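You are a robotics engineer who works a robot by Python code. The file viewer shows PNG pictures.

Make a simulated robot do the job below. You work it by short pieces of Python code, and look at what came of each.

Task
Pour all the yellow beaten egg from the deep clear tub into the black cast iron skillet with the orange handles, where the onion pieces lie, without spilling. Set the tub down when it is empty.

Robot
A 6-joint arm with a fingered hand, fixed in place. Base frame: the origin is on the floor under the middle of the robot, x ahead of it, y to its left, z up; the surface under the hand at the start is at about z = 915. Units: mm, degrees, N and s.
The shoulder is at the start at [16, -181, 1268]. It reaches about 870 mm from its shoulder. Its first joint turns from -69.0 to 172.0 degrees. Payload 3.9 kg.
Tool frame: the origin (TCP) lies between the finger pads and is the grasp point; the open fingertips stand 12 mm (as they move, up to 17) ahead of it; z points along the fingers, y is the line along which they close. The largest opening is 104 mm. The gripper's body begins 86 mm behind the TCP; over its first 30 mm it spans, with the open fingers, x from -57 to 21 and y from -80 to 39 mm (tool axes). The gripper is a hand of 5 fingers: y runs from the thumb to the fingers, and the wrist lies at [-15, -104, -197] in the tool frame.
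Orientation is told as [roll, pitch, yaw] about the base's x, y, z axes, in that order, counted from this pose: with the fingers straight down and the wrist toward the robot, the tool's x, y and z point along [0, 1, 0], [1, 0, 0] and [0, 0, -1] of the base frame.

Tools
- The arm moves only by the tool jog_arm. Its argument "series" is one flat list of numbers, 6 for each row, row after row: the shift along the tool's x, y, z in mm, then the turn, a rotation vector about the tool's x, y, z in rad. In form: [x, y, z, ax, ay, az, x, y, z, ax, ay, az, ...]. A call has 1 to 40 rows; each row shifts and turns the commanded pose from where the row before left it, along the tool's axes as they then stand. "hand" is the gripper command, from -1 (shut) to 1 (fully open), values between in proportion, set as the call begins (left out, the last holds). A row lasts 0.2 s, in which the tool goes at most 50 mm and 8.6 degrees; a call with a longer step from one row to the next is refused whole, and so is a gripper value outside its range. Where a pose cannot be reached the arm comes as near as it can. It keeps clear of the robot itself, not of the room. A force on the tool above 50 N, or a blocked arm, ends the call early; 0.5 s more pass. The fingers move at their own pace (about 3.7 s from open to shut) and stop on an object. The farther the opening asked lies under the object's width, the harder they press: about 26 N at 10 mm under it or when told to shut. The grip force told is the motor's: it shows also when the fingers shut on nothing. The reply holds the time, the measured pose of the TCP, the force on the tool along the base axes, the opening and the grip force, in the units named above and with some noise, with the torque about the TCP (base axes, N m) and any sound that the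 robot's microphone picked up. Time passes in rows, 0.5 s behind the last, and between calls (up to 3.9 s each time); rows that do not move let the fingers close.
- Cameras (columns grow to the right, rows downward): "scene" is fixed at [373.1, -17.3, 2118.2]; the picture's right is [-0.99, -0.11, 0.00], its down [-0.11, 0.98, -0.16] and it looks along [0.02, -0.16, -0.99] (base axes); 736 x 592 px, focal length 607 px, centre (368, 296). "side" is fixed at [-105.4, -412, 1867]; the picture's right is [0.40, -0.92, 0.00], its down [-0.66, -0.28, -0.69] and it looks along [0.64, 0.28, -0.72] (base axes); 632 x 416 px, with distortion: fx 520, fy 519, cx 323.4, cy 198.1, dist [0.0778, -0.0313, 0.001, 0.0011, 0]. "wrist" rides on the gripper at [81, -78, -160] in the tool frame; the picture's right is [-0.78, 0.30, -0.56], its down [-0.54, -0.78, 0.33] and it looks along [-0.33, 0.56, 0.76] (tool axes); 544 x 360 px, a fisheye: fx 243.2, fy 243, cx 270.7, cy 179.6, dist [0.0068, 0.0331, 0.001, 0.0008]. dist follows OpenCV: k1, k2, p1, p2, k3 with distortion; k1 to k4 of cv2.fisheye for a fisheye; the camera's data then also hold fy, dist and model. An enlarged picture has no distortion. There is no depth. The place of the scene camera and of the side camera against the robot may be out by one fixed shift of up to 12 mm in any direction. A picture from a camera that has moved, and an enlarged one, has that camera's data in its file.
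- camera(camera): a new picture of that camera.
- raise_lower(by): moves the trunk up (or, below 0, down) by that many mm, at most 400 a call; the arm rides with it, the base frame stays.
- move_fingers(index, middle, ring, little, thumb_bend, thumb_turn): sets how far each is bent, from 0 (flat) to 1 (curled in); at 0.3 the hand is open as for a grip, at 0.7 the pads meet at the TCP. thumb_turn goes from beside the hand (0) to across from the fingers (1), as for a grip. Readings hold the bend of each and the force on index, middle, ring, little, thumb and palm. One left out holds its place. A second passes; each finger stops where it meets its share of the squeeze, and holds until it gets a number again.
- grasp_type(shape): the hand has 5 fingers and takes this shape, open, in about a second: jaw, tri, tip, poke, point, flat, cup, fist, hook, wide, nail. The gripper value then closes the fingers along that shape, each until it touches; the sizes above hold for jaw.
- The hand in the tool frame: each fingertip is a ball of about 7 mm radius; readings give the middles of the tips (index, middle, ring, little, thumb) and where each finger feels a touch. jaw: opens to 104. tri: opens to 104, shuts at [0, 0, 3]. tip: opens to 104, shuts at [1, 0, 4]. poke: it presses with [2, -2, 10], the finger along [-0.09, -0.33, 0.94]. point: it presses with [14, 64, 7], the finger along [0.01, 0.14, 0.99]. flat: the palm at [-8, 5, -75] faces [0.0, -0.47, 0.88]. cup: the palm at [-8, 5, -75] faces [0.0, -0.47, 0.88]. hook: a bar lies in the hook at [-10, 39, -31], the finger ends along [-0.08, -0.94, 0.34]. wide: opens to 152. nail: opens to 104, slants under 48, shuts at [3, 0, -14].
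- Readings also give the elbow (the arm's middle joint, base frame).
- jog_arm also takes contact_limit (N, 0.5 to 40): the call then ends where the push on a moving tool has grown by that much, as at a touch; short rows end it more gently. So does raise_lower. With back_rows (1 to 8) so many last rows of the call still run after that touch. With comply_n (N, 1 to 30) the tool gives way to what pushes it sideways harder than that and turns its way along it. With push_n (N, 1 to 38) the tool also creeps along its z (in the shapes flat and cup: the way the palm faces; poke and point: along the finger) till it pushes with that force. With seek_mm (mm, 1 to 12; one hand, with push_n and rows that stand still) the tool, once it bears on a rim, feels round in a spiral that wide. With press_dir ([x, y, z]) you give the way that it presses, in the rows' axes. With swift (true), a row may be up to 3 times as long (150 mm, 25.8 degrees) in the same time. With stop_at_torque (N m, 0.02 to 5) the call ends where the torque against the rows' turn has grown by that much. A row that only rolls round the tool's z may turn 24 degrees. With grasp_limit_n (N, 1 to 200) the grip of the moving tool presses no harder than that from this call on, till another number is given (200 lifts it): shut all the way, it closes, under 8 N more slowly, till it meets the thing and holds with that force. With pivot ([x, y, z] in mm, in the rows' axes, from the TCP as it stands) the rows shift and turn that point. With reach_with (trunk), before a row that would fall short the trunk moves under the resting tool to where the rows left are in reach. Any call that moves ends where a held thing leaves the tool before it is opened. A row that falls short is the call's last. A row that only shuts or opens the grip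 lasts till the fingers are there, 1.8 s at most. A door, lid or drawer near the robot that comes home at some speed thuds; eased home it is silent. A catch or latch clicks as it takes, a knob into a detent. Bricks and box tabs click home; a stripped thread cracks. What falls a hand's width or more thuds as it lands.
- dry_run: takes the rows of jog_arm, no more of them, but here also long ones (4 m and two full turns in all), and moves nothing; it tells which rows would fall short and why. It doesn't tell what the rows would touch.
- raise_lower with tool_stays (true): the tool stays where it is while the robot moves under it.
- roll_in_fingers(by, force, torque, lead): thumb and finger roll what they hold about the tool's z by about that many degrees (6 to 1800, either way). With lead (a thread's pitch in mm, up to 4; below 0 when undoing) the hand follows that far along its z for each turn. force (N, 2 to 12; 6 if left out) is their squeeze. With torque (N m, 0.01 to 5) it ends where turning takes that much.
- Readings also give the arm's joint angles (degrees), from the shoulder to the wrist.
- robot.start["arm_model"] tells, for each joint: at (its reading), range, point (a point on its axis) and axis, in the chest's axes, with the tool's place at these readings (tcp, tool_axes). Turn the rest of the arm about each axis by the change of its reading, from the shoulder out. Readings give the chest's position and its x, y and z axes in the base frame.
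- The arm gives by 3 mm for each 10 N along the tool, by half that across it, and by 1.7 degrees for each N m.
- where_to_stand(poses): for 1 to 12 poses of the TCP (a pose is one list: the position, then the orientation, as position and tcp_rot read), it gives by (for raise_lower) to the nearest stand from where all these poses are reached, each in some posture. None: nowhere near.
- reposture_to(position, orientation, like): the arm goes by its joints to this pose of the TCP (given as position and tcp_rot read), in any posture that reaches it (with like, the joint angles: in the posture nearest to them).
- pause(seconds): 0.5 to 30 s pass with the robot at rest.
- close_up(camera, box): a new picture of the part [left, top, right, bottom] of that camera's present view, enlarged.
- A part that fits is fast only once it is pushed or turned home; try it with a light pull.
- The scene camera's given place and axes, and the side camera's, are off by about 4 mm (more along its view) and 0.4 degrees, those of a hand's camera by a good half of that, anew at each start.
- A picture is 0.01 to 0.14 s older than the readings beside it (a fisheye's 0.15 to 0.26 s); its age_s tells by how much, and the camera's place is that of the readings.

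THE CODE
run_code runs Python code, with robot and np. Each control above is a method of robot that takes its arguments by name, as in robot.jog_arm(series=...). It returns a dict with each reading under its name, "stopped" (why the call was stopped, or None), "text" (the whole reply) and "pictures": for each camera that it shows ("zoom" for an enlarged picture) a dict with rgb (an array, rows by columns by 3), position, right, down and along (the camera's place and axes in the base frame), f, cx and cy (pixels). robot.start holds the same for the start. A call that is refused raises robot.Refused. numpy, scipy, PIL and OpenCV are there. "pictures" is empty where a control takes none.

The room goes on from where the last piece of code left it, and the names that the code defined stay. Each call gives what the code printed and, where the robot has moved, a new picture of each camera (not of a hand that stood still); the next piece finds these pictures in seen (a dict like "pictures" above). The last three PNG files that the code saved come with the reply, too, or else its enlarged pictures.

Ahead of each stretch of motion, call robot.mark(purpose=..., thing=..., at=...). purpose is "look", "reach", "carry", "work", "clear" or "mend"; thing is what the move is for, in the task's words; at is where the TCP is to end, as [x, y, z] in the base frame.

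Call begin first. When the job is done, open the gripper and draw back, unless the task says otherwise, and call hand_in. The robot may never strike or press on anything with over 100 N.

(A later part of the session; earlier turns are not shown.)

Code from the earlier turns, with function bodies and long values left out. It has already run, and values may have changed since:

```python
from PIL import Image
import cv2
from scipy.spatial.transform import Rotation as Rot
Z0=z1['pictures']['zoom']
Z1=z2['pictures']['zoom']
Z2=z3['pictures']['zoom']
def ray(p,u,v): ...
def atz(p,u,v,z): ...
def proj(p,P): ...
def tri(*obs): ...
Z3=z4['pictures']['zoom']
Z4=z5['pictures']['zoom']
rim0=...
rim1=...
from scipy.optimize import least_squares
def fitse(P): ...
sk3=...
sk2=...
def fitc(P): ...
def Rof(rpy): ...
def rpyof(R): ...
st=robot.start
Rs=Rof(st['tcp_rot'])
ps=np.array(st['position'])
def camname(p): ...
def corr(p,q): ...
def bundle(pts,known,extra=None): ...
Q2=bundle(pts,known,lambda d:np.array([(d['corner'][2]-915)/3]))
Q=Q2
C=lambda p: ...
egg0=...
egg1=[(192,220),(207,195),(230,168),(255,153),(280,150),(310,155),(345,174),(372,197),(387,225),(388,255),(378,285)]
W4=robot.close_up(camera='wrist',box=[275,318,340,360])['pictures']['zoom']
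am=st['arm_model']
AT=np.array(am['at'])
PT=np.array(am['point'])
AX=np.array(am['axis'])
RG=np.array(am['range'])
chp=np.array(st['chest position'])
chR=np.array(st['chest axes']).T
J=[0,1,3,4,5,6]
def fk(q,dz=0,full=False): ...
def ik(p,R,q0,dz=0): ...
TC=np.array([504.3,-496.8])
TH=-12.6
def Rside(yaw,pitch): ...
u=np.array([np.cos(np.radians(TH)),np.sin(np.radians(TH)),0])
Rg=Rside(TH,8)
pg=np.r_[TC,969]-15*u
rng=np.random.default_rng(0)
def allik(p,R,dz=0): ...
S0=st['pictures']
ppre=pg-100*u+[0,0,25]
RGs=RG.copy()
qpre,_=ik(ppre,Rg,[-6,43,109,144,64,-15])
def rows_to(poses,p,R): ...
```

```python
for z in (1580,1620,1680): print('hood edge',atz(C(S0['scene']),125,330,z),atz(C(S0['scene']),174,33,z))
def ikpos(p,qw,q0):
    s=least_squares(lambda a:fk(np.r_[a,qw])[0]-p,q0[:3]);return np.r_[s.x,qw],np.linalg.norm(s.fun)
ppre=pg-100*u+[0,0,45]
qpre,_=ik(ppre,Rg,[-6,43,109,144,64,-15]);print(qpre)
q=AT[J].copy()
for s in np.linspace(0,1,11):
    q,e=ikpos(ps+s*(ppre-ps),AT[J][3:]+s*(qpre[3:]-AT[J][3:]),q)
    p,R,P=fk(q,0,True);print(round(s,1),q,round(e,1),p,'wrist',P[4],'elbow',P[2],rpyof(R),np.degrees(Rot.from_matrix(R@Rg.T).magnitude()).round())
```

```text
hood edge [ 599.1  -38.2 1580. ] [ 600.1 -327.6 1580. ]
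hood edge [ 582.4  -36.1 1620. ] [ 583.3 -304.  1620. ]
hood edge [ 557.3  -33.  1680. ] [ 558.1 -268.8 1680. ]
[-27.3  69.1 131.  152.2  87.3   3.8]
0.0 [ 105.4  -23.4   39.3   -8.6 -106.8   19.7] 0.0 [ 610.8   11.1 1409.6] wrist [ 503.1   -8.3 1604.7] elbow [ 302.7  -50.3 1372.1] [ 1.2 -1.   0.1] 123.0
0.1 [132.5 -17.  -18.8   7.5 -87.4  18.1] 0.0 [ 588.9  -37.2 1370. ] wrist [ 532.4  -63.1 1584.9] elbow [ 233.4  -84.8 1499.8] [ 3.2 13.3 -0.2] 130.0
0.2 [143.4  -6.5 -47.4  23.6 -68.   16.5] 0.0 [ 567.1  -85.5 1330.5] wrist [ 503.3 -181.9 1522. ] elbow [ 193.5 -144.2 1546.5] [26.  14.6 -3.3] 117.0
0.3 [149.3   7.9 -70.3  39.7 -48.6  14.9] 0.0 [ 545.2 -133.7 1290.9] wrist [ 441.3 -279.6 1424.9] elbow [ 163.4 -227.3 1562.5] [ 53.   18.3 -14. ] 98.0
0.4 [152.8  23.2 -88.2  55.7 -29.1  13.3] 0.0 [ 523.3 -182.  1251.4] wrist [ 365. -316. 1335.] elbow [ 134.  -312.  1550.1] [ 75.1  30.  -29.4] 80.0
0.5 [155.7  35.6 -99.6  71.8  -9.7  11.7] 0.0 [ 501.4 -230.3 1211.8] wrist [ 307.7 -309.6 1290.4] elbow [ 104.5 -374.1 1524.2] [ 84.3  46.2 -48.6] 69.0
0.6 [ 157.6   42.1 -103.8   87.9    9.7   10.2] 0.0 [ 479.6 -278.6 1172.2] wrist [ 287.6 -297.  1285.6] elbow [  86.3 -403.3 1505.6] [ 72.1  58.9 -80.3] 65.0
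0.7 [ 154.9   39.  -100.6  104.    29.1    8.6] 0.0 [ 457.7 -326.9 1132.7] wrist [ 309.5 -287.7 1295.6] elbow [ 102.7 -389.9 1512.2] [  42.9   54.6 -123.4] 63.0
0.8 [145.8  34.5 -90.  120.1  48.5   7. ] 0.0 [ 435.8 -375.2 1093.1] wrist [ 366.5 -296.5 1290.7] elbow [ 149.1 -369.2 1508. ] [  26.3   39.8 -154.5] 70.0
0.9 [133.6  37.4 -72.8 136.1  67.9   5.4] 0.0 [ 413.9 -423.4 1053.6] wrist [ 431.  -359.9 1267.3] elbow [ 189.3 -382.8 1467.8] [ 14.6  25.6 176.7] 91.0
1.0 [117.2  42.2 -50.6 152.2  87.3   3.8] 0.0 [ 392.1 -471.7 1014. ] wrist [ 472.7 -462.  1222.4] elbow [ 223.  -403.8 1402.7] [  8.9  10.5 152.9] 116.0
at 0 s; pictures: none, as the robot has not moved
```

```python
N=14
qa=AT[J].copy();qa[1]=-22.9
def res(x):
    Qs=np.vstack([qa,x.reshape(-1,6),qpre]);F=[fk(q,0,True) for q in Qs]
    P=np.array([f[0] for f in F]);W=np.array([f[2][4] for f in F])
    dR=np.array([Rot.from_matrix(F[i+1][1]@F[i][1].T).as_rotvec() for i in range(N)])
    hood=np.maximum(0,np.minimum(W[:,0]-500,W[:,2]-1450))
    return np.r_[np.diff(Qs,axis=0).ravel()*1.5,np.diff(Qs,2,axis=0).ravel()*3,np.diff(P,axis=0).ravel(),np.degrees(dR).ravel()*4,hood]
x0=np.array([qa+s*(qpre-qa) for s in np.linspace(0,1,N+1)[1:-1]]).ravel()
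s=least_squares(res,x0,bounds=(np.tile(RG[J,0]+2,N-1),np.tile(RG[J,1]-2,N-1)),max_nfev=15)
QP=np.vstack([qa,s.x.reshape(-1,6),qpre])
for i,q in enumerate(QP):
    p,R,P=fk(q,0,True);print(i,q,p,'wrist',P[4],'elbow',P[2],rpyof(R),np.degrees(Rot.from_matrix(R@Rg.T).magnitude()).round())
```

```text
0 [ 107.2  -22.9   36.3   -8.6 -106.8   19.7] [ 609.9    5.1 1412.5] wrist [ 505.2   -9.5 1609.6] elbow [ 300.4  -52.8 1381.2] [ 0.2 -0.  -0.7] 123.0
1 [  94.7  -17.6   57.4   -2.6 -108.2   18.7] [ 628.3  -32.4 1387.3] wrist [ 509.6  -83.8 1569.8] elbow [ 328.5  -81.3 1317.6] [10.3 -4.6  0.6] 117.0
2 [  82.5  -11.6   75.6    6.  -106.3   19.3] [ 638.7  -72.5 1353. ] wrist [ 503.1 -153.  1511.6] elbow [ 340.5 -115.  1248.7] [ 19.2 -10.8   0.6] 111.0
3 [  70.4   -4.1   90.    17.  -100.1   21.6] [ 643.7 -111.8 1315.3] wrist [ 491.2 -213.3 1443.7] elbow [ 334.7 -157.7 1179. ] [ 27.2 -17.9  -0.8] 105.0
4 [ 58.2   5.1 100.2  29.  -89.   24.8] [ 642.7 -149.8 1277.4] wrist [ 476.7 -265.2 1373.1] elbow [ 308.4 -210.8 1114.1] [ 34.9 -24.6  -3.5] 100.0
5 [ 46.   15.7 106.4  41.  -73.3  27.8] [ 635.2 -186.5 1240.5] wrist [ 460.6 -311.1 1303.6] elbow [ 261.4 -271.  1063.4] [ 42.9 -30.4  -7.1] 95.0
6 [ 33.8  26.6 109.1  52.6 -54.1  28.9] [ 621.9 -222.6 1205. ] wrist [ 442.4 -352.4 1236.3] elbow [ 200.4 -329.7 1035.3] [ 51.7 -34.7 -11.9] 91.0
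7 [ 21.8  36.5 109.6  64.4 -33.6  27.4] [ 603.  -259.1 1171.2] wrist [ 419.6 -387.1 1171. ] elbow [ 137.  -378.3 1029.6] [ 61.8 -37.5 -19.1] 86.0
8 [  9.8  44.5 110.   77.  -13.4  23.4] [ 579.  -295.8 1139.8] wrist [ 389.  -410.1 1110.4] elbow [  80.6 -413.7 1039.6] [ 72.7 -38.  -29.4] 79.0
9 [ -1.5  50.9 111.7  90.2   5.6  18. ] [ 551.3 -331.1 1111.9] wrist [ 351.6 -417.5 1060.3] elbow [  35.7 -438.3 1058.3] [ 82.5 -35.4 -41.8] 70.0
10 [-11.4  55.9 114.9 103.5  23.4  12.4] [ 522.4 -363.8 1087.7] wrist [ 312.4 -409.5 1025.9] elbow [   4.1 -455.6 1080.7] [ 89.  -29.8 -54.4] 58.0
11 [-19.3  60.  119.2 116.2  40.4   7.7] [ 493.1 -393.9 1066.5] wrist [ 277.2 -390.8 1008.2] elbow [ -14.3 -468.1 1102.7] [ 91.5 -22.2 -66.5] 45.0
12 [-24.4  63.4 123.8 128.4  56.7   4.7] [ 462.8 -422.1 1047.4] wrist [ 250.  -367.7 1005.1] elbow [ -21.6 -477.5 1121.8] [ 90.7 -14.  -78.1] 30.0
13 [-26.9  66.4 127.9 140.3  72.3   3.5] [ 429.9 -448.6 1029.9] wrist [ 232.2 -345.5 1012.6] elbow [ -20.6 -484.8 1137.4] [ 87.4  -6.1 -90. ] 15.0
14 [-27.3  69.1 131.  152.2  87.3   3.8] [ 392.1 -471.7 1014. ] wrist [ 222.2 -326.8 1026.6] elbow [ -14.6 -490.8 1150.3] [  82.    -0.  -102.6] 0.0
at 0 s; pictures: none, as the robot has not moved
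```

```python
from scipy.interpolate import CubicSpline
from scipy.spatial.transform import RotationSpline
ppre=pg-100*u+[0,0,105];Rpre=Rside(TH,14)
qpre,e=ik(ppre,Rpre,qpre);print(qpre,e)
for s in np.linspace(0,1,9):
    q=QP[5]+s*(qpre-QP[5]);p,R,P=fk(q,0,True)
    low=np.array([[-45,90,-30],[0,90,-10],[0,-90,-10],[-58,30,-80]])@R.T+p
    print(q,p,'wrist',P[4],'low',low[low[:,2].argmin()])
def ease(n,a=0.25):
    t=(np.arange(n)+.5)/n;v=np.minimum(1,np.minimum(t,1-t)/a);v=np.sin(v*np.pi/2);return np.cumsum(v)/v.sum()
def path(keys,n,ts=None,a=0.25):
    P=np.array([k[0] for k in keys]);Rr=Rot.from_matrix([k[1] for k in keys])
    if ts is None:
        d=np.hypot(np.linalg.norm(np.diff(P,axis=0),axis=1),4*np.degrees((Rr[1:]*Rr[:-1].inv()).magnitude()));ts=np.r_[0,np.cumsum(d)]/d.sum()
    cs=CubicSpline(ts,P,bc_type='natural');rs=RotationSpline(ts,Rr)
    return [(cs(t),rs(t).as_matrix()) for t in ease(n,a)]
def stats(rows):
    r=np.array(rows).reshape(-1,6);return len(r),np.linalg.norm(r[:,:3],axis=1).max().round(1),np.degrees(np.linalg.norm(r[:,3:],axis=1)).max().round(1)
keys=[(ps,Rs)]+[fk(q) for q in QP[1:6]]
rows1=rows_to(path(keys,10),ps,Rs);print(stats(rows1))
print(robot.dry_run(series=rows1)['text'])
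```

```text
[-23.2  81.7 136.2 165.   97.2   3.8] 19.06068078179838
[ 46.   15.7 106.4  41.  -73.3  27.8] [ 635.2 -186.5 1240.5] wrist [ 460.6 -311.1 1303.6] low [ 553.7 -183.2 1201.3]
[ 37.4  23.9 110.1  56.5 -52.   24.8] [ 618.5 -191.8 1254.6] wrist [ 447.3 -335.8 1258. ] low [ 547.5 -187.7 1198.5]
[ 28.7  32.2 113.8  72.  -30.7  21.8] [ 588.4 -205.8 1272.9] wrist [ 428.1 -352.  1218.5] low [ 527.8 -192.6 1206.8]
[ 20.   40.4 117.6  87.5  -9.3  18.8] [ 557.5 -233.6 1287.4] wrist [ 404.4 -360.1 1184.4] low [ 504.2 -204.3 1220.3]
[ 11.4  48.7 121.3 103.   12.   15.8] [ 535.1 -275.5 1288.2] wrist [ 377.  -360.6 1154.9] low [ 486.1 -226.6 1229.8]
[  2.7  56.9 125.  118.5  33.3  12.8] [ 521.7 -326.9 1264.6] wrist [ 345.8 -354.9 1129.4] low [ 509.1 -403.9 1196.9]
[ -5.9  65.2 128.7 134.   54.6   9.8] [ 505.7 -380.1 1211.8] wrist [ 310.7 -344.5 1108.2] low [ 466.7 -437.2 1135.1]
[-14.6  73.5 132.5 149.5  75.9   6.8] [ 468.3 -427.9 1137.8] wrist [ 272.1 -330.8 1092.3] low [ 398.6 -461.7 1069.6]
[-23.2  81.7 136.2 165.   97.2   3.8] [ 395.5 -466.  1066.8] wrist [ 230.9 -315.4 1083. ] low [ 301.2 -474.8 1025.6]
(10, np.float64(33.3), np.float64(6.6))
every row is in reach
fingertips at the last pose, as now bent (base frame): [[683.0, -185.0, 1273.0], [689.0, -198.0, 1263.0], [691.0, -213.0, 1256.0], [685.0, -237.0, 1258.0], [584.0, -178.0, 1211.0]]
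at 0 s; pictures: scene, wrist, side
```

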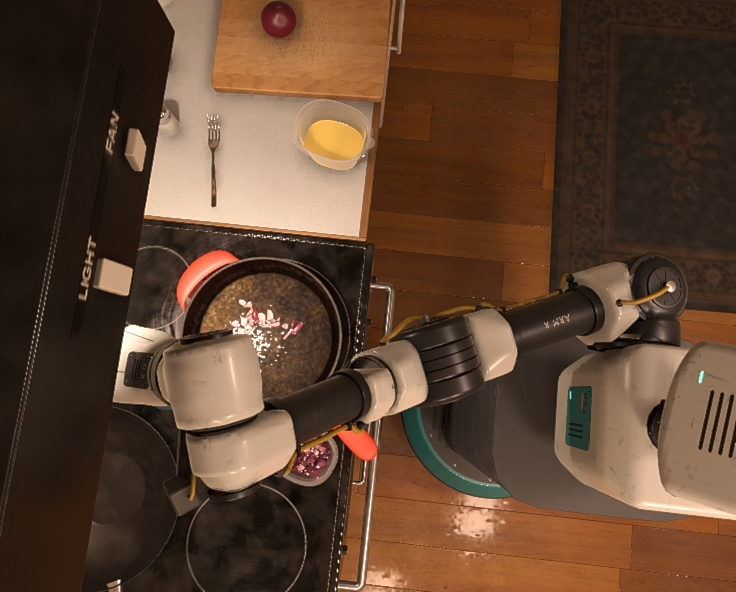

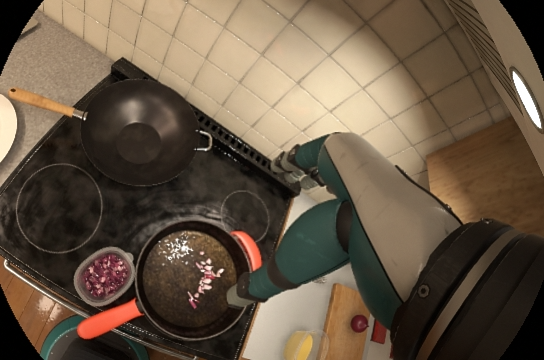

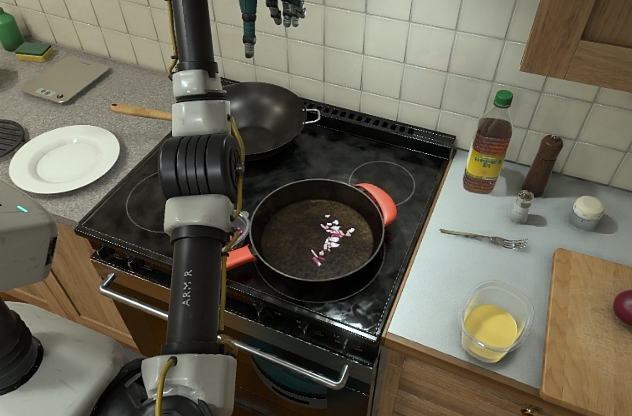

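```python
def Rz(a):return Rot.from_euler('z',a,degrees=True).as_matrix()
# tub frame: origin bottom centre, x long axis (far end), z up
T0=np.r_[TC,915.];RT0=Rz(TH)
def lip_of(al,a=78.3,b=61.6,n=2.5):
    k=(np.tan(np.radians(al))*b/a)**(1/(n-1));x=(1/(1+k**n))**(1/n);return np.array([a*x,b*k*x,84.])
def tub_pose(L,yaw,tilt,al):
    d=np.array([np.cos(np.radians(al)),np.sin(np.radians(al)),0]);ax=np.cross([0,0,1],d)
    R=Rz(yaw)@Rot.from_rotvec(ax*np.radians(tilt)).as_matrix();return np.array(L)-R@lip_of(al),R
def tool_of(T,R): return T+R@RT0.T@(pg-T0),R@RT0.T@Rg
for dz,q0 in ((0,[-6,43,109,144,64,-15]),(-100,[-3,33,105,-42,-60,160])):
    print('==== dz',dz)
    for nm,(p,R) in dict(pre=(pg-80*u+[0,0,85],Rside(TH,4)),pre2=(pg-60*u+[0,0,10],Rg),g=(pg,Rg),lift=(pg+[0,0,80],Rg)).items():
        print(nm,*ik(p,R,q0,dz))
    for yaw in (-12,10,25,40):
        q=q0
        for tilt,z in ((0,1080),(60,1040),(90,1020),(115,1020)):
            p,R=tool_of(*tub_pose([585,-110,z],yaw,tilt,50));q,e=ik(p,R,q,dz);P=fk(q,dz,True)[2]
            print(yaw,tilt,q,round(e,1),'tcp',p,'wrist',P[4],'elb',P[2])
```

```text
==== dz 0
pre [-23.1  73.2 131.3 154.8  88.9   5.3] 6.114489543943743e-13
pre2 [-18.1  52.9 120.8 145.6  74.1  -7.1] 5.848391594244407e-13
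g [ -6.   43.8 109.2 144.2  64.4 -15.5] 3.340953740338161e-13
lift [ -4.3  56.9 118.  157.2  74.9 -16.8] 4.933599425989172e-13
-12 0 [ -4.4 -24.  128.3 120.4  41.7 -65.9] 55.0 tcp [ 501.6 -139.  1050. ] wrist [ 316.1  -68.4 1060.7] elb [ 16.  -47.  964.6]
-12 60 [  10.4  -24.   130.   123.7   57.2 -136.5] 82.4 tcp [ 514.  -129.2 1097.4] wrist [ 352.4  -69.8 1153.7] elb [ 93.4 -47.  974.7]
-12 90 [  22.1  -24.   118.3  118.6   62.  -161.9] 102.3 tcp [ 543.8 -106.  1103.6] wrist [ 411.1  -48.4 1177. ] elb [151.6 -47.  996.7]
-12 115 [  87.   -24.     1.    97.6   98.5 -119.6] 98.2 tcp [ 573.8  -82.5 1108.4] wrist [ 587.3   84.2 1170.5] elb [ 319.3  -47.  1276.1]
10 0 [ -4.  -10.9 129.7 139.3  44.  -72. ] 0.0 tcp [ 518.5 -168.1 1050. ] wrist [ 306.   -99.5 1062.6] elb [  16.1 -118.9  942.1]
10 60 [   5.6  -24.   132.6  133.1   49.  -144.8] 9.7 tcp [ 526.4 -154.4 1097.4] wrist [ 329.8  -69.5 1144.2] elb [ 68.8 -47.  969.3]
10 90 [  10.9  -24.   126.3  134.1   46.2 -173. ] 41.0 tcp [ 545.3 -121.7 1103.6] wrist [ 358.7  -56.4 1148.5] elb [ 95.8 -47.  975.4]
10 115 [  13.4  -24.   113.5  117.3   30.6 -173. ] 85.9 tcp [ 564.3  -88.7 1108.4] wrist [ 402.7  -38.9 1095.3] elb [108.9 -47.  979.3]
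25 0 [ -0.2  14.6 126.  165.   45.1 -67.9] 0.2 tcp [ 535.8 -183.3 1050. ] wrist [ 312.8 -171.9 1062.4] elb [  37.8 -265.   947.5]
25 60 [   9.2   -0.4  132.4  157.3   58.2 -141.2] 0.0 tcp [ 539.9 -168.1 1097.4] wrist [ 325.8 -123.6 1144.3] elb [  91.1 -179.4  944.8]
25 90 [   8.6  -19.1  126.9  143.7   43.  -173. ] 20.8 tcp [ 549.7 -131.6 1103.6] wrist [ 347.5  -68.6 1135.4] elb [ 85.4 -73.2 962.1]
25 115 [   7.3  -24.   115.8  119.6   18.6 -173. ] 72.2 tcp [ 559.5  -94.8 1108.4] wrist [ 378.   -42.3 1067.7] elb [ 77.4 -47.  970.9]
40 0 [ -0.6  20.9 117.8 165.   27.2 -60.6] 43.1 tcp [ 556.4 -193.6 1050. ] wrist [ 327.5 -208.1 1022.4] elb [  35.9 -299.7  958.4]
40 60 [   9.5    8.1  128.   165.    51.  -137.7] 34.8 tcp [ 556.4 -177.8 1097.4] wrist [ 336.4 -148.1 1126.1] elb [  92.4 -228.2  948.5]
40 90 [  10.5   -1.4  127.5  165.    48.  -173. ] 22.1 tcp [ 556.4 -140.  1103.6] wrist [ 339.3 -117.5 1137.6] elb [  98.5 -173.3  946.7]
40 115 [   3.4  -24.   116.6  120.9    9.9 -173. ] 80.9 tcp [ 556.4 -101.9 1108.4] wrist [ 362.4  -43.1 1048.4] elb [ 57.2 -47.  967.4]
==== dz -100
pre [-18.6  56.8 129.7 -34.3 -84.1 173. ] 8.719019377506026
pre2 [-17.   44.  119.5 -40.4 -70.6 168.9] 1.4114224954875067e-12
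g [ -2.7  34.  107.1 -42.3 -61.5 159.8] 4.0603097377548254e-13
lift [  2.8  40.3 116.  -31.5 -71.7 150.5] 4.116827592305356e-12
-12 0 [   3.3  -24.   103.2 -113.1  -36.5  166.4] 83.0 tcp [ 501.6 -139.  1050. ] wrist [341.6 -63.9 974.9] elb [ 56.4 -47.  867.3]
-12 60 [  20.1  -24.    94.5 -113.9  -49.2   98.4] 115.6 tcp [ 514.  -129.2 1097.4] wrist [ 407.5  -44.7 1042.3] elb [141.8 -47.  892. ]
-12 90 [  46.8  -24.    59.9 -112.1  -80.9   67.3] 113.0 tcp [ 543.8 -106.  1103.6] wrist [ 522.6   26.2 1100.1] elb [252.5 -47.  978.2]
-12 115 [  60.6  -24.    33.3 -112.   -90.7   53.9] 101.6 tcp [ 573.8  -82.5 1108.4] wrist [ 566.7   70.9 1097.6] elb [ 291.1  -47.  1040.4]
10 0 [  4.6 -24.  113.6 -65.2 -26.1 120.4] 50.3 tcp [ 518.5 -168.1 1050. ] wrist [ 322.8 -129.9 1006.3] elb [ 63.3 -47.  868.4]
10 60 [ 13.8 -24.  108.8 -83.2 -28.4  74.4] 86.2 tcp [ 526.4 -154.4 1097.4] wrist [ 356.3 -105.6 1051.1] elb [111.  -47.  879.9]
10 90 [  16.2  -24.   100.4 -107.2  -25.6   67.9] 99.3 tcp [ 545.3 -121.7 1103.6] wrist [ 384.   -64.3 1040.4] elb [122.6 -47.  884.1]
10 115 [  20.2  -24.    92.3 -121.9  -25.9   56.8] 107.6 tcp [ 564.3  -88.7 1108.4] wrist [ 413.2  -31.3 1033.1] elb [142.4 -47.  892.3]
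25 0 [ 11.9 -24.  127.9 -23.4 -51.2  77.6] 0.4 tcp [ 535.8 -183.3 1050. ] wrist [ 312.9 -172.8 1062.6] elb [101.2 -47.  876.9]
25 60 [ 27.8 -24.  126.5 -27.9 -65.6  18.1] 32.7 tcp [ 539.9 -168.1 1097.4] wrist [ 332.3 -170.  1148. ] elb [177.9 -47.  911.6]
25 90 [ 32.2 -24.  122.3 -24.3 -65.9 -11. ] 71.4 tcp [ 549.7 -131.6 1103.6] wrist [ 355.8 -162.9 1162.2] elb [197.  -47.  924.7]
25 115 [ 33.8 -24.  119.3 -17.9 -63.8 -37. ] 107.0 tcp [ 559.5  -94.8 1108.4] wrist [ 375.2 -157.3 1162. ] elb [203.8 -47.  929.9]
40 0 [ 14.   -0.9 127.3   2.9 -56.5  82.4] 0.0 tcp [ 556.4 -193.6 1050. ] wrist [ 338.1 -240.5 1062.6] elb [ 118.1 -176.2  852.3]
40 60 [ 27.9 -18.1 128.  -14.5 -68.5  15. ] 0.0 tcp [ 556.4 -177.8 1097.4] wrist [ 338.1 -190.3 1144.3] elb [183.6 -79.  900.6]
40 90 [ 30.  -24.  126.4 -14.2 -66.9 -18.8] 29.7 tcp [ 556.4 -140.  1103.6] wrist [ 346.5 -170.2 1152.9] elb [187.5 -47.  917.9]
40 115 [ 30.1 -24.  126.2  -5.8 -66.3 -45.9] 67.6 tcp [ 556.4 -101.9 1108.4] wrist [ 355.5 -168.3 1149.1] elb [187.8 -47.  918.1]
at 0 s; pictures: none, as the robot has not moved
```

```python
import time
AXn=[AX[j]/np.linalg.norm(AX[j]) for j in J]
KK=[np.array([[0,-a[2],a[1]],[a[2],0,-a[0]],[-a[1],a[0],0]]) for a in AXn];KK2=[k@k for k in KK]
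TCP0=np.array(am['tcp']);TA0=np.array(am['tool_axes']).T
def fkj(q,dz=0):
    R=chR.copy();t=chp+[0,0,dz];P=[];A=[]
    for k,j in enumerate(J):
        P.append(R@PT[j]+t);A.append(R@AXn[k]);a=np.radians(q[k]-AT[j])
        Rj=np.eye(3)+np.sin(a)*KK[k]+(1-np.cos(a))*KK2[k]
        t=t+R@(PT[j]-Rj@PT[j]);R=R@Rj
    return R@TCP0+t,R@TA0,np.array(P),np.array(A)
def ikf(p,R,q0,dz=0):
    q=np.array(q0,float)
    for it in range(40):
        a,b,P,A=fkj(q,dz);e=np.r_[p-a,200*cv2.Rodrigues(R@b.T)[0].ravel()]
        if np.linalg.norm(e)<.05:break
        Jm=np.vstack([np.cross(A,a-P).T,200*A.T])
        d=np.degrees(np.linalg.solve(Jm.T@Jm+25*np.eye(6),Jm.T@e));q+=d*min(1,20/np.abs(d).max())
    return q,np.linalg.norm(e)
def marg(q):return min((q-RG[J,0]).min(),(RG[J,1]-q).min())
t=time.time()
for br,q0 in (('neg',[14,0,127,0,-56,82]),('pos',[0,14,126,150,45,-68])):
  for dz in (80,0,-100,-200):
    out=[]
    for al in (0.01,25,50,70,89.9):
      best=(-999,)
      for yaw in range(-10,91,10):
        q=q0;m=999
        for tilt,z in ((0,1085),(30,1065),(60,1040),(90,1020),(118,1020)):
            q,e=ikf(*tool_of(*tub_pose([600,-120,z],yaw,tilt,al)),q,dz);m=min(m,marg(q) if e<1 else -500)
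        best=max(best,(round(float(m)),yaw))
      out.append((round(al),best))
    print(br,dz,out)
print(time.time()-t)
```

```text
neg 80 [(0, (-2, 50)), (25, (-7, 90)), (50, (31, 90)), (70, (39, 70)), (90, (18, 60))]
neg 0 [(0, (-2, 50)), (25, (-9, 90)), (50, (24, 90)), (70, (39, 80)), (90, (20, 70))]
neg -100 [(0, (-2, 50)), (25, (-8, 90)), (50, (21, 90)), (70, (42, 80)), (90, (24, 50))]
neg -200 [(0, (-5, 90)), (25, (-4, 90)), (50, (22, 90)), (70, (42, 90)), (90, (27, 60))]
pos 80 [(0, (-96, 50)), (25, (-7, 20)), (50, (-11, 20)), (70, (-4, 10)), (90, (15, 20))]
pos 0 [(0, (-57, 50)), (25, (-9, 20)), (50, (-22, 10)), (70, (-17, 0)), (90, (11, 10))]
pos -100 [(0, (-55, 50)), (25, (-8, 20)), (50, (-25, 10)), (70, (-25, -10)), (90, (17, 10))]
pos -200 [(0, (-81, 60)), (25, (-6, 10)), (50, (-24, 0)), (70, (-38, 30)), (90, (-54, -10))]
2.4012930393218994
at 0 s; pictures: none, as the robot has not moved
```

```python
for dz in (-80,-120,-160,-200):
    print('== dz',dz)
    for nm,(p,R) in dict(pre=(pg-55*u+[0,0,85],Rside(TH,14)),pre2=(pg-45*u+[0,0,15],Rg),g=(pg,Rg),lift=(pg+[0,0,80],Rg)).items():
        q,e=ikf(p,R,[-3,33,105,-42,-60,160],dz);P=fkj(q,dz)[2];print(nm,q,round(e,1),'elb',P[2],'j5',P[3],'wr',P[4])
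dz=-120
for al in (50,60):
  for yaw in (45,60,75):
    q=[14,0,127,0,-56,82]
    for tilt,z in ((0,1085),(60,1040),(90,1020),(118,1020)):
        p,R=tool_of(*tub_pose([600,-110,z],yaw,tilt,al));q,e=ikf(p,R,q,dz);P=fkj(q,dz)[2]
        print(al,yaw,tilt,q,round(e,1),'tcp',p,'wrist',P[4],'elb',P[2],'cam',p+R@[81,-78,-160])
```

```text
== dz -80
pre [-14.8  58.7 128.5 -22.5 -83.9 164.7] 0.0 elb [  -3.  -464.4 1014.9] j5 [  93.2 -432.8 1007.4] wr [ 268.5 -337.1 1087.2]
pre2 [-13.3  39.2 114.8 -42.8 -66.2 166.8] 0.0 elb [ -19.5 -390.9  932.7] j5 [  80.6 -382.4  917.8] wr [ 275.9 -338.8  996.7]
g [ -3.5  32.5 104.3 -45.3 -59.  162.6] 0.0 elb [  22.6 -359.3  907.7] j5 [ 123.3 -362.1  895.3] wr [ 319.8 -348.6  981.7]
lift [  1.   38.8 114.1 -34.1 -69.2 152.6] 0.0 elb [  44.8 -388.9  930.3] j5 [ 145.6 -381.2  939.8] wr [ 319.8 -348.6 1061.7]
== dz -120
pre [ -6.2  56.2 131.2 -19.1 -88.7 155.3] 7.7 elb [  21.4 -456.7  962.1] j5 [ 116.3 -422.4  973. ] wr [ 274.1 -329.4 1085.8]
pre2 [-12.2  44.9 120.2 -36.5 -72.2 164.2] 0.0 elb [  -9.8 -415.3  913.5] j5 [  90.2 -399.2  906.4] wr [ 275.9 -338.8  996.7]
g [ -1.7  35.6 109.6 -39.5 -64.  157.3] 0.0 elb [  32.  -374.1  878. ] j5 [ 133.5 -371.6  876.7] wr [ 319.8 -348.6  981.7]
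lift [  4.8  41.8 117.7 -28.9 -74.2 148.3] 0.0 elb [  60.9 -402.1  903.9] j5 [ 159.6 -389.7  924.2] wr [ 319.8 -348.6 1061.7]
== dz -160
pre [ -1.   60.  133.8 -13.  -93.3 152.8] 16.9 elb [  39.  -468.3  942. ] j5 [ 130.5 -428.8  961.4] wr [ 274.4 -326.5 1084.3]
pre2 [-11.1  52.3 124.8 -29.8 -78.5 163.9] 0.0 elb [   1.7 -443.3  904. ] j5 [ 100.2 -418.9  902. ] wr [ 275.9 -338.7  996.7]
g [  1.   38.8 114.1 -34.1 -69.2 152.6] 0.0 elb [  44.8 -388.9  850.3] j5 [ 145.6 -381.2  859.8] wr [ 319.8 -348.6  981.7]
lift [  9.8  44.  120.3 -24.3 -78.9 143.7] 0.0 elb [  80.7 -411.6  877.5] j5 [ 175.9 -395.5  908.8] wr [ 319.8 -348.6 1061.7]
== dz -200
pre [ 11.9  53.3 134.2 -11.  -98.6 138.8] 15.8 elb [  81.8 -446.9  879.5] j5 [ 165.4 -409.8  923.6] wr [ 276.3 -324.1 1086.7]
pre2 [-14.1  68.1 129.3 -20.  -86.  173.3] 0.0 elb [  11.8 -488.6  941.3] j5 [ 106.3 -453.1  930.4] wr [ 275.9 -338.7  996.6]
g [  4.8  41.8 117.7 -28.9 -74.2 148.3] 0.0 elb [  60.9 -402.1  823.9] j5 [ 159.6 -389.7  844.2] wr [ 319.8 -348.6  981.7]
lift [ 16.3  44.8 121.8 -20.4 -83.3 138.1] 0.0 elb [ 105.6 -414.9  849.5] j5 [ 195.7 -396.8  892.8] wr [ 319.8 -348.6 1061.7]
50 45 0 [ 20.1   5.8 124.   11.8 -59.   83.4] 0.0 tcp [ 578.8 -195.7 1055. ] wrist [ 365.4 -261.5 1067.6] elb [ 150.4 -214.7  846.5] cam [ 419.6 -244.7 1157.5]
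50 45 60 [ 32.8 -10.  125.   -5.5 -72.   18.5] 0.0 tcp [ 577.5 -180.  1097.4] wrist [ 361.1 -211.5 1144.3] elb [ 212.1 -124.2  886.6] cam [ 409.  -123.1 1178.8]
50 45 90 [ 33.4 -29.  123.2 -19.2 -65.3 -21.4] 0.0 tcp [ 574.2 -142.4 1103.6] wrist [ 355.6 -148.9 1150.5] elb [195.3 -21.2 919.5] cam [ 403.   -54.5 1138.4]
50 45 118 [ 29.3 -47.5 120.1 -27.6 -51.5 -59.5] 0.0 tcp [ 570.4  -99.8 1107.9] wrist [ 350.   -85.8 1143.4] elb [147.2  62.5 965.4] cam [ 398.9   -7.5 1090.5]
50 60 0 [ 24.3  20.3 115.6  40.2 -53.8  76.5] 0.0 tcp [ 601.8 -198.3 1055. ] wrist [ 412.7 -317.1 1067.6] elb [ 165.1 -296.3  874.7] cam [ 460.6 -286.8 1157.5]
50 60 60 [ 34.    8.3 121.1  22.4 -69.1  21.8] 0.0 tcp [ 596.3 -183.4 1097.4] wrist [ 395.5 -269.9 1144.3] elb [ 218.3 -229.3  889.5] cam [ 418.9 -172.1 1178.8]
50 60 90 [ 34.7  -9.5 125.1   8.2 -73.  -15.9] 0.0 tcp [ 583.4 -148.  1103.6] wrist [ 374.  -210.8 1150.5] elb [ 220.5 -126.9  892.6] cam [ 395.3 -107.4 1138.4]
50 60 118 [ 31.9 -29.9 127.4  -2.9 -69.9 -57.4] 0.0 tcp [ 568.8 -107.8 1107.9] wrist [ 352.3 -151.3 1143.4] elb [187.9 -16.6 917.1] cam [ 379.2  -63.1 1090.5]
50 75 0 [ 33.3  25.9 101.2  68.1 -56.2  57.6] 0.0 tcp [ 624.5 -194.8 1055. ] wrist [ 472.6 -358.5 1067.6] elb [ 199.2 -326.2  912.1] cam [ 511.1 -316.8 1157.5]
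50 75 60 [ 38.1  19.6 111.5  49.1 -63.9  14. ] 0.0 tcp [ 615.5 -181.9 1097.4] wrist [ 443.9 -317.4 1144.3] elb [ 226.8 -292.6  917.1] cam [ 441.1 -216.9 1178.8]
50 75 90 [ 35.8   8.7 121.1  36.4 -69.  -13.1] 0.0 tcp [ 593.8 -151.  1103.6] wrist [ 407.8 -265.9 1150.5] elb [ 226.2 -231.8  896.3] cam [ 401.6 -160.4 1138.4]
50 75 118 [ 32.6  -7.2 128.9  25.3 -74.2 -46.7] 0.0 tcp [ 569.3 -115.9 1107.9] wrist [ 371.5 -214.  1143.4] elb [ 212.3 -140.2  883.8] cam [ 374.6 -121.8 1090.5]
60 45 0 [ 21.4   5.  122.1  11.6 -58.5  82.7] 0.0 tcp [ 588.2 -194.1 1055. ] wrist [ 374.7 -259.8 1067.6] elb [ 157.5 -210.4  849.3] cam [ 428.9 -243.  1157.5]
60 45 60 [ 26.8  -3.2 124.8   5.4 -57.8  20.3] 0.0 tcp [ 584.8 -181.4 1092.7] wrist [ 367.5 -232.7 1106.2] elb [ 185.4 -163.2  863.4] cam [ 401.8 -141.7 1149.1]
60 45 90 [ 26.4 -16.  127.6   4.  -57.2 -20.3] 0.0 tcp [ 575.7 -147.6 1098.1] wrist [ 356.9 -193.2 1106.4] elb [178.2 -90.4 873.3] cam [ 388.4  -91.7 1104.2]
60 45 118 [ 24.8 -30.3 129.8   4.6 -58.2 -62. ] 0.0 tcp [ 565.3 -108.7 1103.1] wrist [ 345.9 -152.  1104.5] elb [157.3 -14.4 898.6] cam [ 380.4  -61.7 1060.3]
60 60 0 [ 25.8  18.5 113.8  39.6 -54.3  75.2] 0.0 tcp [ 610.3 -194.3 1055. ] wrist [ 421.2 -313.1 1067.6] elb [ 173.6 -286.7  875.6] cam [ 469.2 -282.7 1157.5]
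60 60 60 [ 29.2  13.7 118.9  33.2 -53.1  19.4] 0.0 tcp [ 603.8 -182.9 1092.7] wrist [ 407.1 -288.7 1106.2] elb [ 192.9 -259.8  878.5] cam [ 416.8 -191.9 1149.1]
60 60 90 [ 27.6   5.2 124.8  30.8 -55.3 -14.2] 0.0 tcp [ 586.2 -152.6 1098.1] wrist [ 386.7 -253.3 1106.4] elb [ 188.9 -211.4  866.5] cam [ 390.9 -147.1 1104.2]
60 60 118 [ 25.7  -5.9 130.4  29.9 -60.8 -49.3] 0.0 tcp [ 566.1 -117.8 1103.1] wrist [ 365.4 -216.4 1104.5] elb [ 179.5 -147.6  861.3] cam [ 375.3 -120.2 1060.3]
60 75 0 [ 34.6  24.   99.8  66.8 -56.9  57. ] 0.0 tcp [ 631.8 -188.7 1055. ] wrist [ 479.9 -352.4 1067.6] elb [ 206.8 -316.4  912.4] cam [ 518.4 -310.7 1157.5]
60 75 60 [ 35.3  23.  107.6  63.2 -51.5   5.2] 0.0 tcp [ 622.5 -179.5 1092.7] wrist [ 460.  -332.5 1106.2] elb [ 211.  -310.9  912.8] cam [ 444.2 -236.6 1149.1]
60 75 90 [ 31.2  20.3 116.4  61.4 -50.4 -21.6] 0.0 tcp [ 597.7 -154.7 1098.1] wrist [ 431.1 -303.6 1106.4] elb [ 196.8 -296.5  894.6] cam [ 407.6 -199.9 1104.2]
60 75 118 [ 27.4  15.9 124.8  60.1 -52.9 -48.3] 0.0 tcp [ 569.3 -126.3 1103.1] wrist [ 400.9 -273.5 1104.5] elb [ 182.9 -272.4  876. ] cam [ 385.6 -178.  1060.3]
at 0 s; pictures: none, as the robot has not moved
```

```python
robot.mark(purpose='reach',thing='deep clear tub',at=[float(x) for x in pg])
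r=robot.raise_lower(by=-100);print(r['text'])
r=robot.grasp_type(shape='wide');print(r['text'])
```

```text
clock: 1.8
position: [631.2, 10.2, 1274.5]
tcp_rot: [0.0, 3.0, 0.0]
contact_force: [-0.1, -0.2, 0.1]
moment: [0.0, 0.0, -0.02]
finger_gap: 103.8
grip_force: 0.1
shape: jaw
bend: [0.3, 0.3, 0.3, 0.3, 0.3, 0.97]
finger forces: [0.0, 0.0, 0.0, 0.0, 0.0, 0.0]
fingertips: [[5.4, 58.2, 2.7], [-10.7, 59.0, 4.5], [-27.8, 59.1, 0.6], [-43.2, 57.0, -19.3], [-0.1, -59.0, 2.3]]
joint angles: [107.6, -23.7, 0.0, 38.3, -9.1, -108.1, 19.4]
elbow: [323.3, -47.2, 1258.2]
trunk travel left (down, up): [-271.0, 186.0]
chest position: [-2.9, -1.5, 1166.0]
chest axes: [[0.9956, 0.0001, -0.0938], [0.0, 1.0, 0.0007], [0.0938, -0.0007, 0.9956]]
the hand was carried 21.0 mm aside
clock: 2.7
position: [633.4, 10.7, 1273.9]
tcp_rot: [-0.1, 3.2, 0.0]
contact_force: [-0.2, 0.0, -0.6]
moment: [0.02, -0.01, -0.02]
finger_gap: 149.0
grip_force: 0.1
shape: wide
bend: [0.15, 0.17, 0.14, 0.03, 0.0, 1.0]
finger forces: [0.0, 0.0, 0.0, 0.0, 0.1, 0.0]
fingertips: [[6.4, 82.1, -13.9], [-11.8, 81.4, -12.6], [-28.1, 81.7, -15.7], [-44.1, 74.7, -33.9], [-0.8, -83.6, -13.6]]
joint angles: [107.5, -23.7, 0.0, 38.1, -9.1, -108.0, 19.3]
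elbow: [325.6, -48.7, 1260.4]
trunk travel left (down, up): [-271.0, 186.0]
chest position: [-2.3, -1.8, 1165.3]
chest axes: [[0.9955, 0.0001, -0.0943], [0.0, 1.0, 0.0007], [0.0943, -0.0007, 0.9955]]
at 3 s; pictures: scene, wrist, side
```

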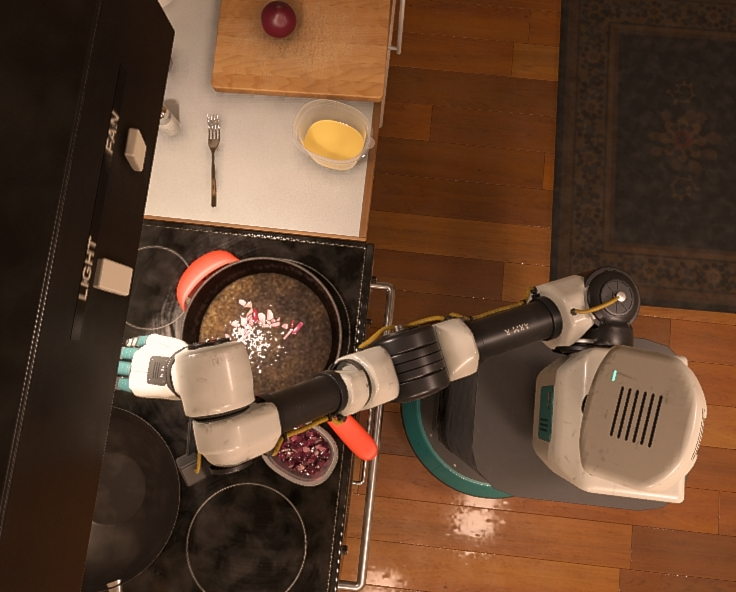

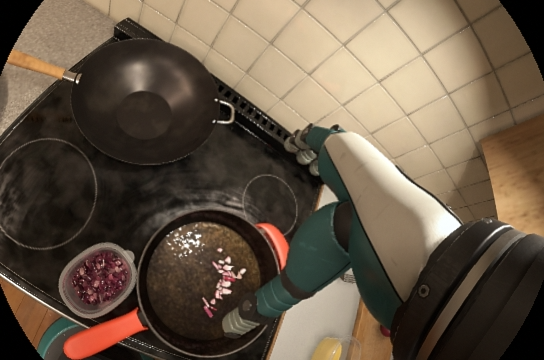

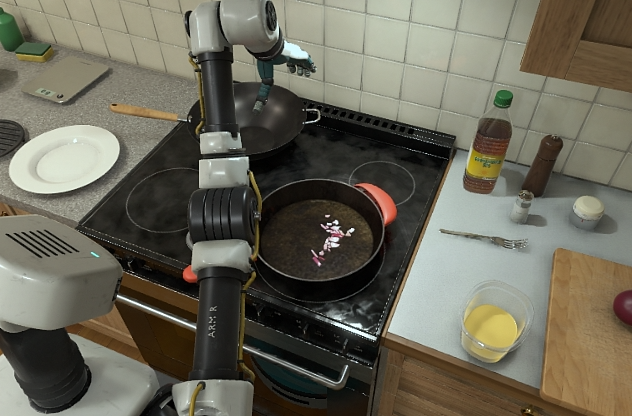

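```python
def upd(r):
    global chp,chR,pm,Rm,qm
    chp=np.array(r['chest position']);chR=np.array(r['chest axes']).T
    pm=np.array(r['position']);Rm=Rof(r['tcp_rot']);qm=np.array(r['joint angles'])[J]
upd(r);print(fkj(qm)[0],pm)
for nm,(p,R) in dict(pre=(pg-50*u+[0,0,85],Rside(TH,14)),pre1=(pg-45*u+[0,0,50],Rside(TH,12)),pre2=(pg-40*u+[0,0,15],Rg),g=(pg,Rg),lift=(pg+[0,0,80],Rg)).items():
    q,e=ikf(p,R,[-3,33,105,-42,-60,160]);P=fkj(q)[2];print(nm,q,round(e,1),'elb',P[2],'wr',P[4])
def slerp(Ra,Rb,s):return Rot.from_rotvec(s*Rot.from_matrix(Rb@Ra.T).as_rotvec()).as_matrix()@Ra
Ra=Rside(TH+3,16)
keys=[(pm,Rm),(np.array([610,-170,1235.]),slerp(Rm,Ra,.33)),(np.array([545,-370,1165.]),slerp(Rm,Ra,.72)),(pg-38*u+[0,3,100],Ra),(pg-44*u+[0,0,50],Rside(TH,10)),(pg-40*u+[0,0,14],Rg)]
pp=path(keys,26,a=.3);rows1=rows_to(pp,pm,Rm);print(stats(rows1))
q=qm
hp=np.array([[-45,75,-34],[-28,82,-15],[0,-84,-13],[-58,0,-80]])
for p,R in pp:
    q,e=ikf(p,R,q);P=fkj(q)[2];print(q,round(e,1),p,'wr',P[4],'in tub frame',((hp@R.T+p-T0)@RT0).round().tolist())
print(robot.dry_run(series=rows1)['text'])
```

```text
[ 630.7   10.3 1274.3] [ 633.4   10.7 1273.9]
pre [-11.2  62.8 133.  -20.1 -88.5 165.8] 21.6 elb [  20.9 -476.6 1009.4] wr [ 279.8 -324.9 1081.8]
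pre1 [-20.9  69.2 128.8 -23.1 -85.3 180.3] 0.7 elb [  10.2 -491.5 1044. ] wr [ 277.9 -338.4 1045.1]
pre2 [-13.6  47.7 120.8 -38.  -72.6 170.3] 0.0 elb [  -8.6 -427.   942.4] wr [ 280.8 -339.8  996.7]
g [ -3.2  38.  111.4 -40.8 -64.6 162.6] 0.0 elb [  26.3 -385.9  900.4] wr [ 319.8 -348.6  981.7]
lift [  1.3  47.1 120.5 -29.  -75.4 156.2] 0.0 elb [  49.3 -424.5  935.9] wr [ 319.8 -348.6 1061.7]
(26, np.float64(36.4), np.float64(7.1))
[ 107.   -23.5   38.8   -9.3 -107.8   19.5] 0.0 [ 633.     7.5 1273.3] wr [ 538.4   -7.4 1475.4] in tub frame [[100.0, 492.0, 388.0], [102.0, 510.0, 369.0], [-66.0, 503.0, 375.0], [32.0, 464.0, 438.0]]
[ 104.2  -23.2   44.2  -10.9 -109.4   19.5] 0.0 [ 632.    -1.8 1271.6] wr [ 533.1  -17.3 1471.6] in tub frame [[100.0, 480.0, 387.0], [103.0, 498.0, 369.0], [-65.0, 495.0, 372.0], [30.0, 453.0, 435.0]]
[ 100.5  -22.6   51.4  -13.  -111.3   19.6] 0.0 [ 630.2  -16.9 1268.7] wr [ 524.5  -33.1 1465.2] in tub frame [[99.0, 461.0, 386.0], [104.0, 479.0, 367.0], [-65.0, 483.0, 367.0], [27.0, 435.0, 431.0]]
[  96.5  -21.7   59.4  -15.4 -112.7   19.9] 0.0 [ 627.8  -37.2 1264.9] wr [ 513.2  -53.7 1456.2] in tub frame [[98.0, 435.0, 383.0], [104.0, 454.0, 366.0], [-64.0, 467.0, 360.0], [23.0, 411.0, 425.0]]
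[  92.4  -20.4   67.4  -17.5 -113.7   20.6] 0.0 [ 624.9  -61.8 1260. ] wr [ 499.8  -77.7 1444.8] in tub frame [[96.0, 403.0, 379.0], [104.0, 423.0, 363.0], [-62.0, 447.0, 351.0], [18.0, 383.0, 417.0]]
[  88.3  -18.7   75.3  -19.2 -114.    21.8] 0.0 [ 621.4  -89.6 1254.3] wr [ 484.8 -103.6 1430.9] in tub frame [[93.0, 368.0, 373.0], [104.0, 388.0, 359.0], [-59.0, 426.0, 342.0], [13.0, 352.0, 407.0]]
[  84.4  -16.6   82.7  -20.3 -113.8   23.5] 0.0 [ 617.5 -119.2 1247.8] wr [ 469.2 -130.  1414.8] in tub frame [[90.0, 331.0, 367.0], [102.0, 351.0, 354.0], [-56.0, 403.0, 331.0], [6.0, 319.0, 395.0]]
[  80.6  -14.    89.6  -20.7 -113.    25.9] 0.0 [ 613.2 -149.5 1240.4] wr [ 453.6 -155.5 1397. ] in tub frame [[85.0, 294.0, 358.0], [99.0, 313.0, 347.0], [-53.0, 380.0, 320.0], [-1.0, 287.0, 381.0]]
[  76.7  -11.2   95.8  -20.5 -111.8   29. ] 0.0 [ 608.5 -179.3 1232.4] wr [ 438.6 -179.3 1377.8] in tub frame [[79.0, 257.0, 348.0], [96.0, 276.0, 340.0], [-49.0, 357.0, 309.0], [-8.0, 257.0, 367.0]]
[  72.8   -7.9  101.5  -19.7 -110.2   32.8] 0.0 [ 603.3 -208.5 1223.6] wr [ 424.2 -201.2 1357.3] in tub frame [[72.0, 222.0, 337.0], [91.0, 240.0, 330.0], [-45.0, 334.0, 297.0], [-15.0, 228.0, 351.0]]
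[  68.6   -4.3  106.7  -18.4 -108.3   37.6] 0.0 [ 597.2 -237.4 1214.2] wr [ 410.2 -221.6 1335.9] in tub frame [[65.0, 188.0, 325.0], [85.0, 205.0, 320.0], [-41.0, 311.0, 286.0], [-23.0, 200.0, 334.0]]
[  64.2   -0.2  111.5  -16.8 -106.1   43.3] 0.0 [ 589.8 -266.  1204.2] wr [ 396.7 -240.5 1314. ] in tub frame [[55.0, 155.0, 311.0], [77.0, 170.0, 308.0], [-38.0, 289.0, 274.0], [-31.0, 174.0, 316.0]]
[  59.5    4.5  115.8  -15.  -103.8   50.2] 0.0 [ 580.7 -294.4 1193.8] wr [ 383.2 -258.1 1292.3] in tub frame [[44.0, 123.0, 295.0], [67.0, 136.0, 295.0], [-36.0, 265.0, 263.0], [-41.0, 148.0, 297.0]]
[  54.4    9.8  119.7  -13.2 -101.7   58.4] 0.0 [ 569.3 -322.9 1183.1] wr [ 369.6 -274.7 1271.3] in tub frame [[31.0, 91.0, 279.0], [55.0, 102.0, 281.0], [-35.0, 242.0, 253.0], [-52.0, 123.0, 279.0]]
[ 48.8  16.2 123.2 -11.1 -99.7  68.3] 0.0 [ 555.4 -351.5 1172.1] wr [ 355.5 -290.5 1251.6] in tub frame [[15.0, 59.0, 262.0], [40.0, 68.0, 265.0], [-36.0, 217.0, 244.0], [-65.0, 99.0, 260.0]]
[ 42.6  23.9 126.4  -8.7 -98.3  80.3] 0.0 [ 538.6 -380.4 1161. ] wr [ 340.7 -305.9 1233.9] in tub frame [[-4.0, 28.0, 244.0], [22.0, 34.0, 249.0], [-40.0, 190.0, 235.0], [-79.0, 75.0, 242.0]]
[ 34.9  33.9 129.5  -5.3 -97.1  95.4] 0.0 [ 519.2 -408.9 1149.2] wr [ 325.3 -320.7 1217.3] in tub frame [[-25.0, -2.0, 225.0], [1.0, 1.0, 231.0], [-46.0, 163.0, 227.0], [-96.0, 52.0, 224.0]]
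[ 23.4  48.8 132.6  -0.5 -94.4 116.8] 0.0 [ 499.  -435.2 1135.4] wr [ 310.3 -333.7 1199.3] in tub frame [[-46.0, -29.0, 204.0], [-21.0, -28.0, 211.0], [-53.0, 137.0, 217.0], [-112.0, 31.0, 205.0]]
[  1.   79.1 136.    7.4 -88.4 156.8] 15.6 [ 479.9 -457.5 1117.9] wr [ 304.6 -330.3 1176.2] in tub frame [[-66.0, -51.0, 179.0], [-41.0, -53.0, 188.0], [-60.0, 114.0, 203.0], [-127.0, 14.0, 182.0]]
[ -3.3  74.4 136.    0.2 -89.7 160.8] 30.7 [ 464.  -473.5 1096.3] wr [ 297.8 -327.6 1146.6] in tub frame [[-83.0, -66.0, 152.0], [-59.0, -71.0, 162.0], [-66.0, 96.0, 184.0], [-139.0, 3.0, 154.0]]
[ -7.4  68.3 134.3 -10.  -88.9 163.6] 31.7 [ 453.1 -481.9 1070.8] wr [ 290.7 -328.3 1112.4] in tub frame [[-94.0, -74.0, 122.0], [-71.0, -80.0, 133.0], [-70.0, 87.0, 159.0], [-146.0, -2.0, 123.0]]
[-12.5  61.7 130.5 -22.6 -84.3 167.9] 18.4 [ 447.6 -483.9 1043.6] wr [ 282.2 -331.3 1067.5] in tub frame [[-100.0, -75.0, 92.0], [-77.0, -82.0, 104.0], [-72.0, 84.0, 132.0], [-149.0, -1.0, 89.0]]
[-17.9  62.8 127.3 -27.5 -82.3 176.3] 0.0 [ 446.7 -483.9 1018.6] wr [ 277.4 -339.1 1038.1] in tub frame [[-100.0, -75.0, 65.0], [-79.0, -82.0, 79.0], [-72.0, 84.0, 106.0], [-148.0, 0.0, 60.0]]
[-14.5  52.3 123.7 -34.1 -76.4 170.7] 0.0 [ 448.4 -484.3  999.2] wr [ 279.  -339.2 1014.7] in tub frame [[-98.0, -75.0, 45.0], [-76.0, -82.0, 59.0], [-70.0, 84.0, 86.0], [-145.0, 0.0, 39.0]]
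[-13.8  48.6 121.4 -37.1 -73.4 170.3] 0.0 [ 450.  -484.7  987.1] wr [ 280.3 -339.7 1000.5] in tub frame [[-96.0, -75.0, 32.0], [-74.0, -82.0, 47.0], [-68.0, 84.0, 74.0], [-143.0, 0.0, 26.0]]
[-13.6  47.5 120.6 -38.1 -72.4 170.3] 0.0 [ 450.6 -484.8  983. ] wr [ 280.8 -339.9  995.7] in tub frame [[-95.0, -75.0, 28.0], [-74.0, -82.0, 42.0], [-68.0, 84.0, 70.0], [-142.0, 0.0, 22.0]]
would fall short: row 19, 20, 21, 22, 23, 25 (row 19: the arm can't take that pose from this posture; short by 19.0 mm and 4.0 degrees; another posture of the arm reaches the last pose; with reach_with the robot looks for a place from which the rows are in reach)
fingertips at the last pose, as now bent (base frame): [[417.0, -560.0, 990.0], [417.0, -560.0, 973.0], [412.0, -559.0, 957.0], [391.0, -547.0, 943.0], [452.0, -399.0, 985.0]]
at 3 s; pictures: scene, wrist, side
```

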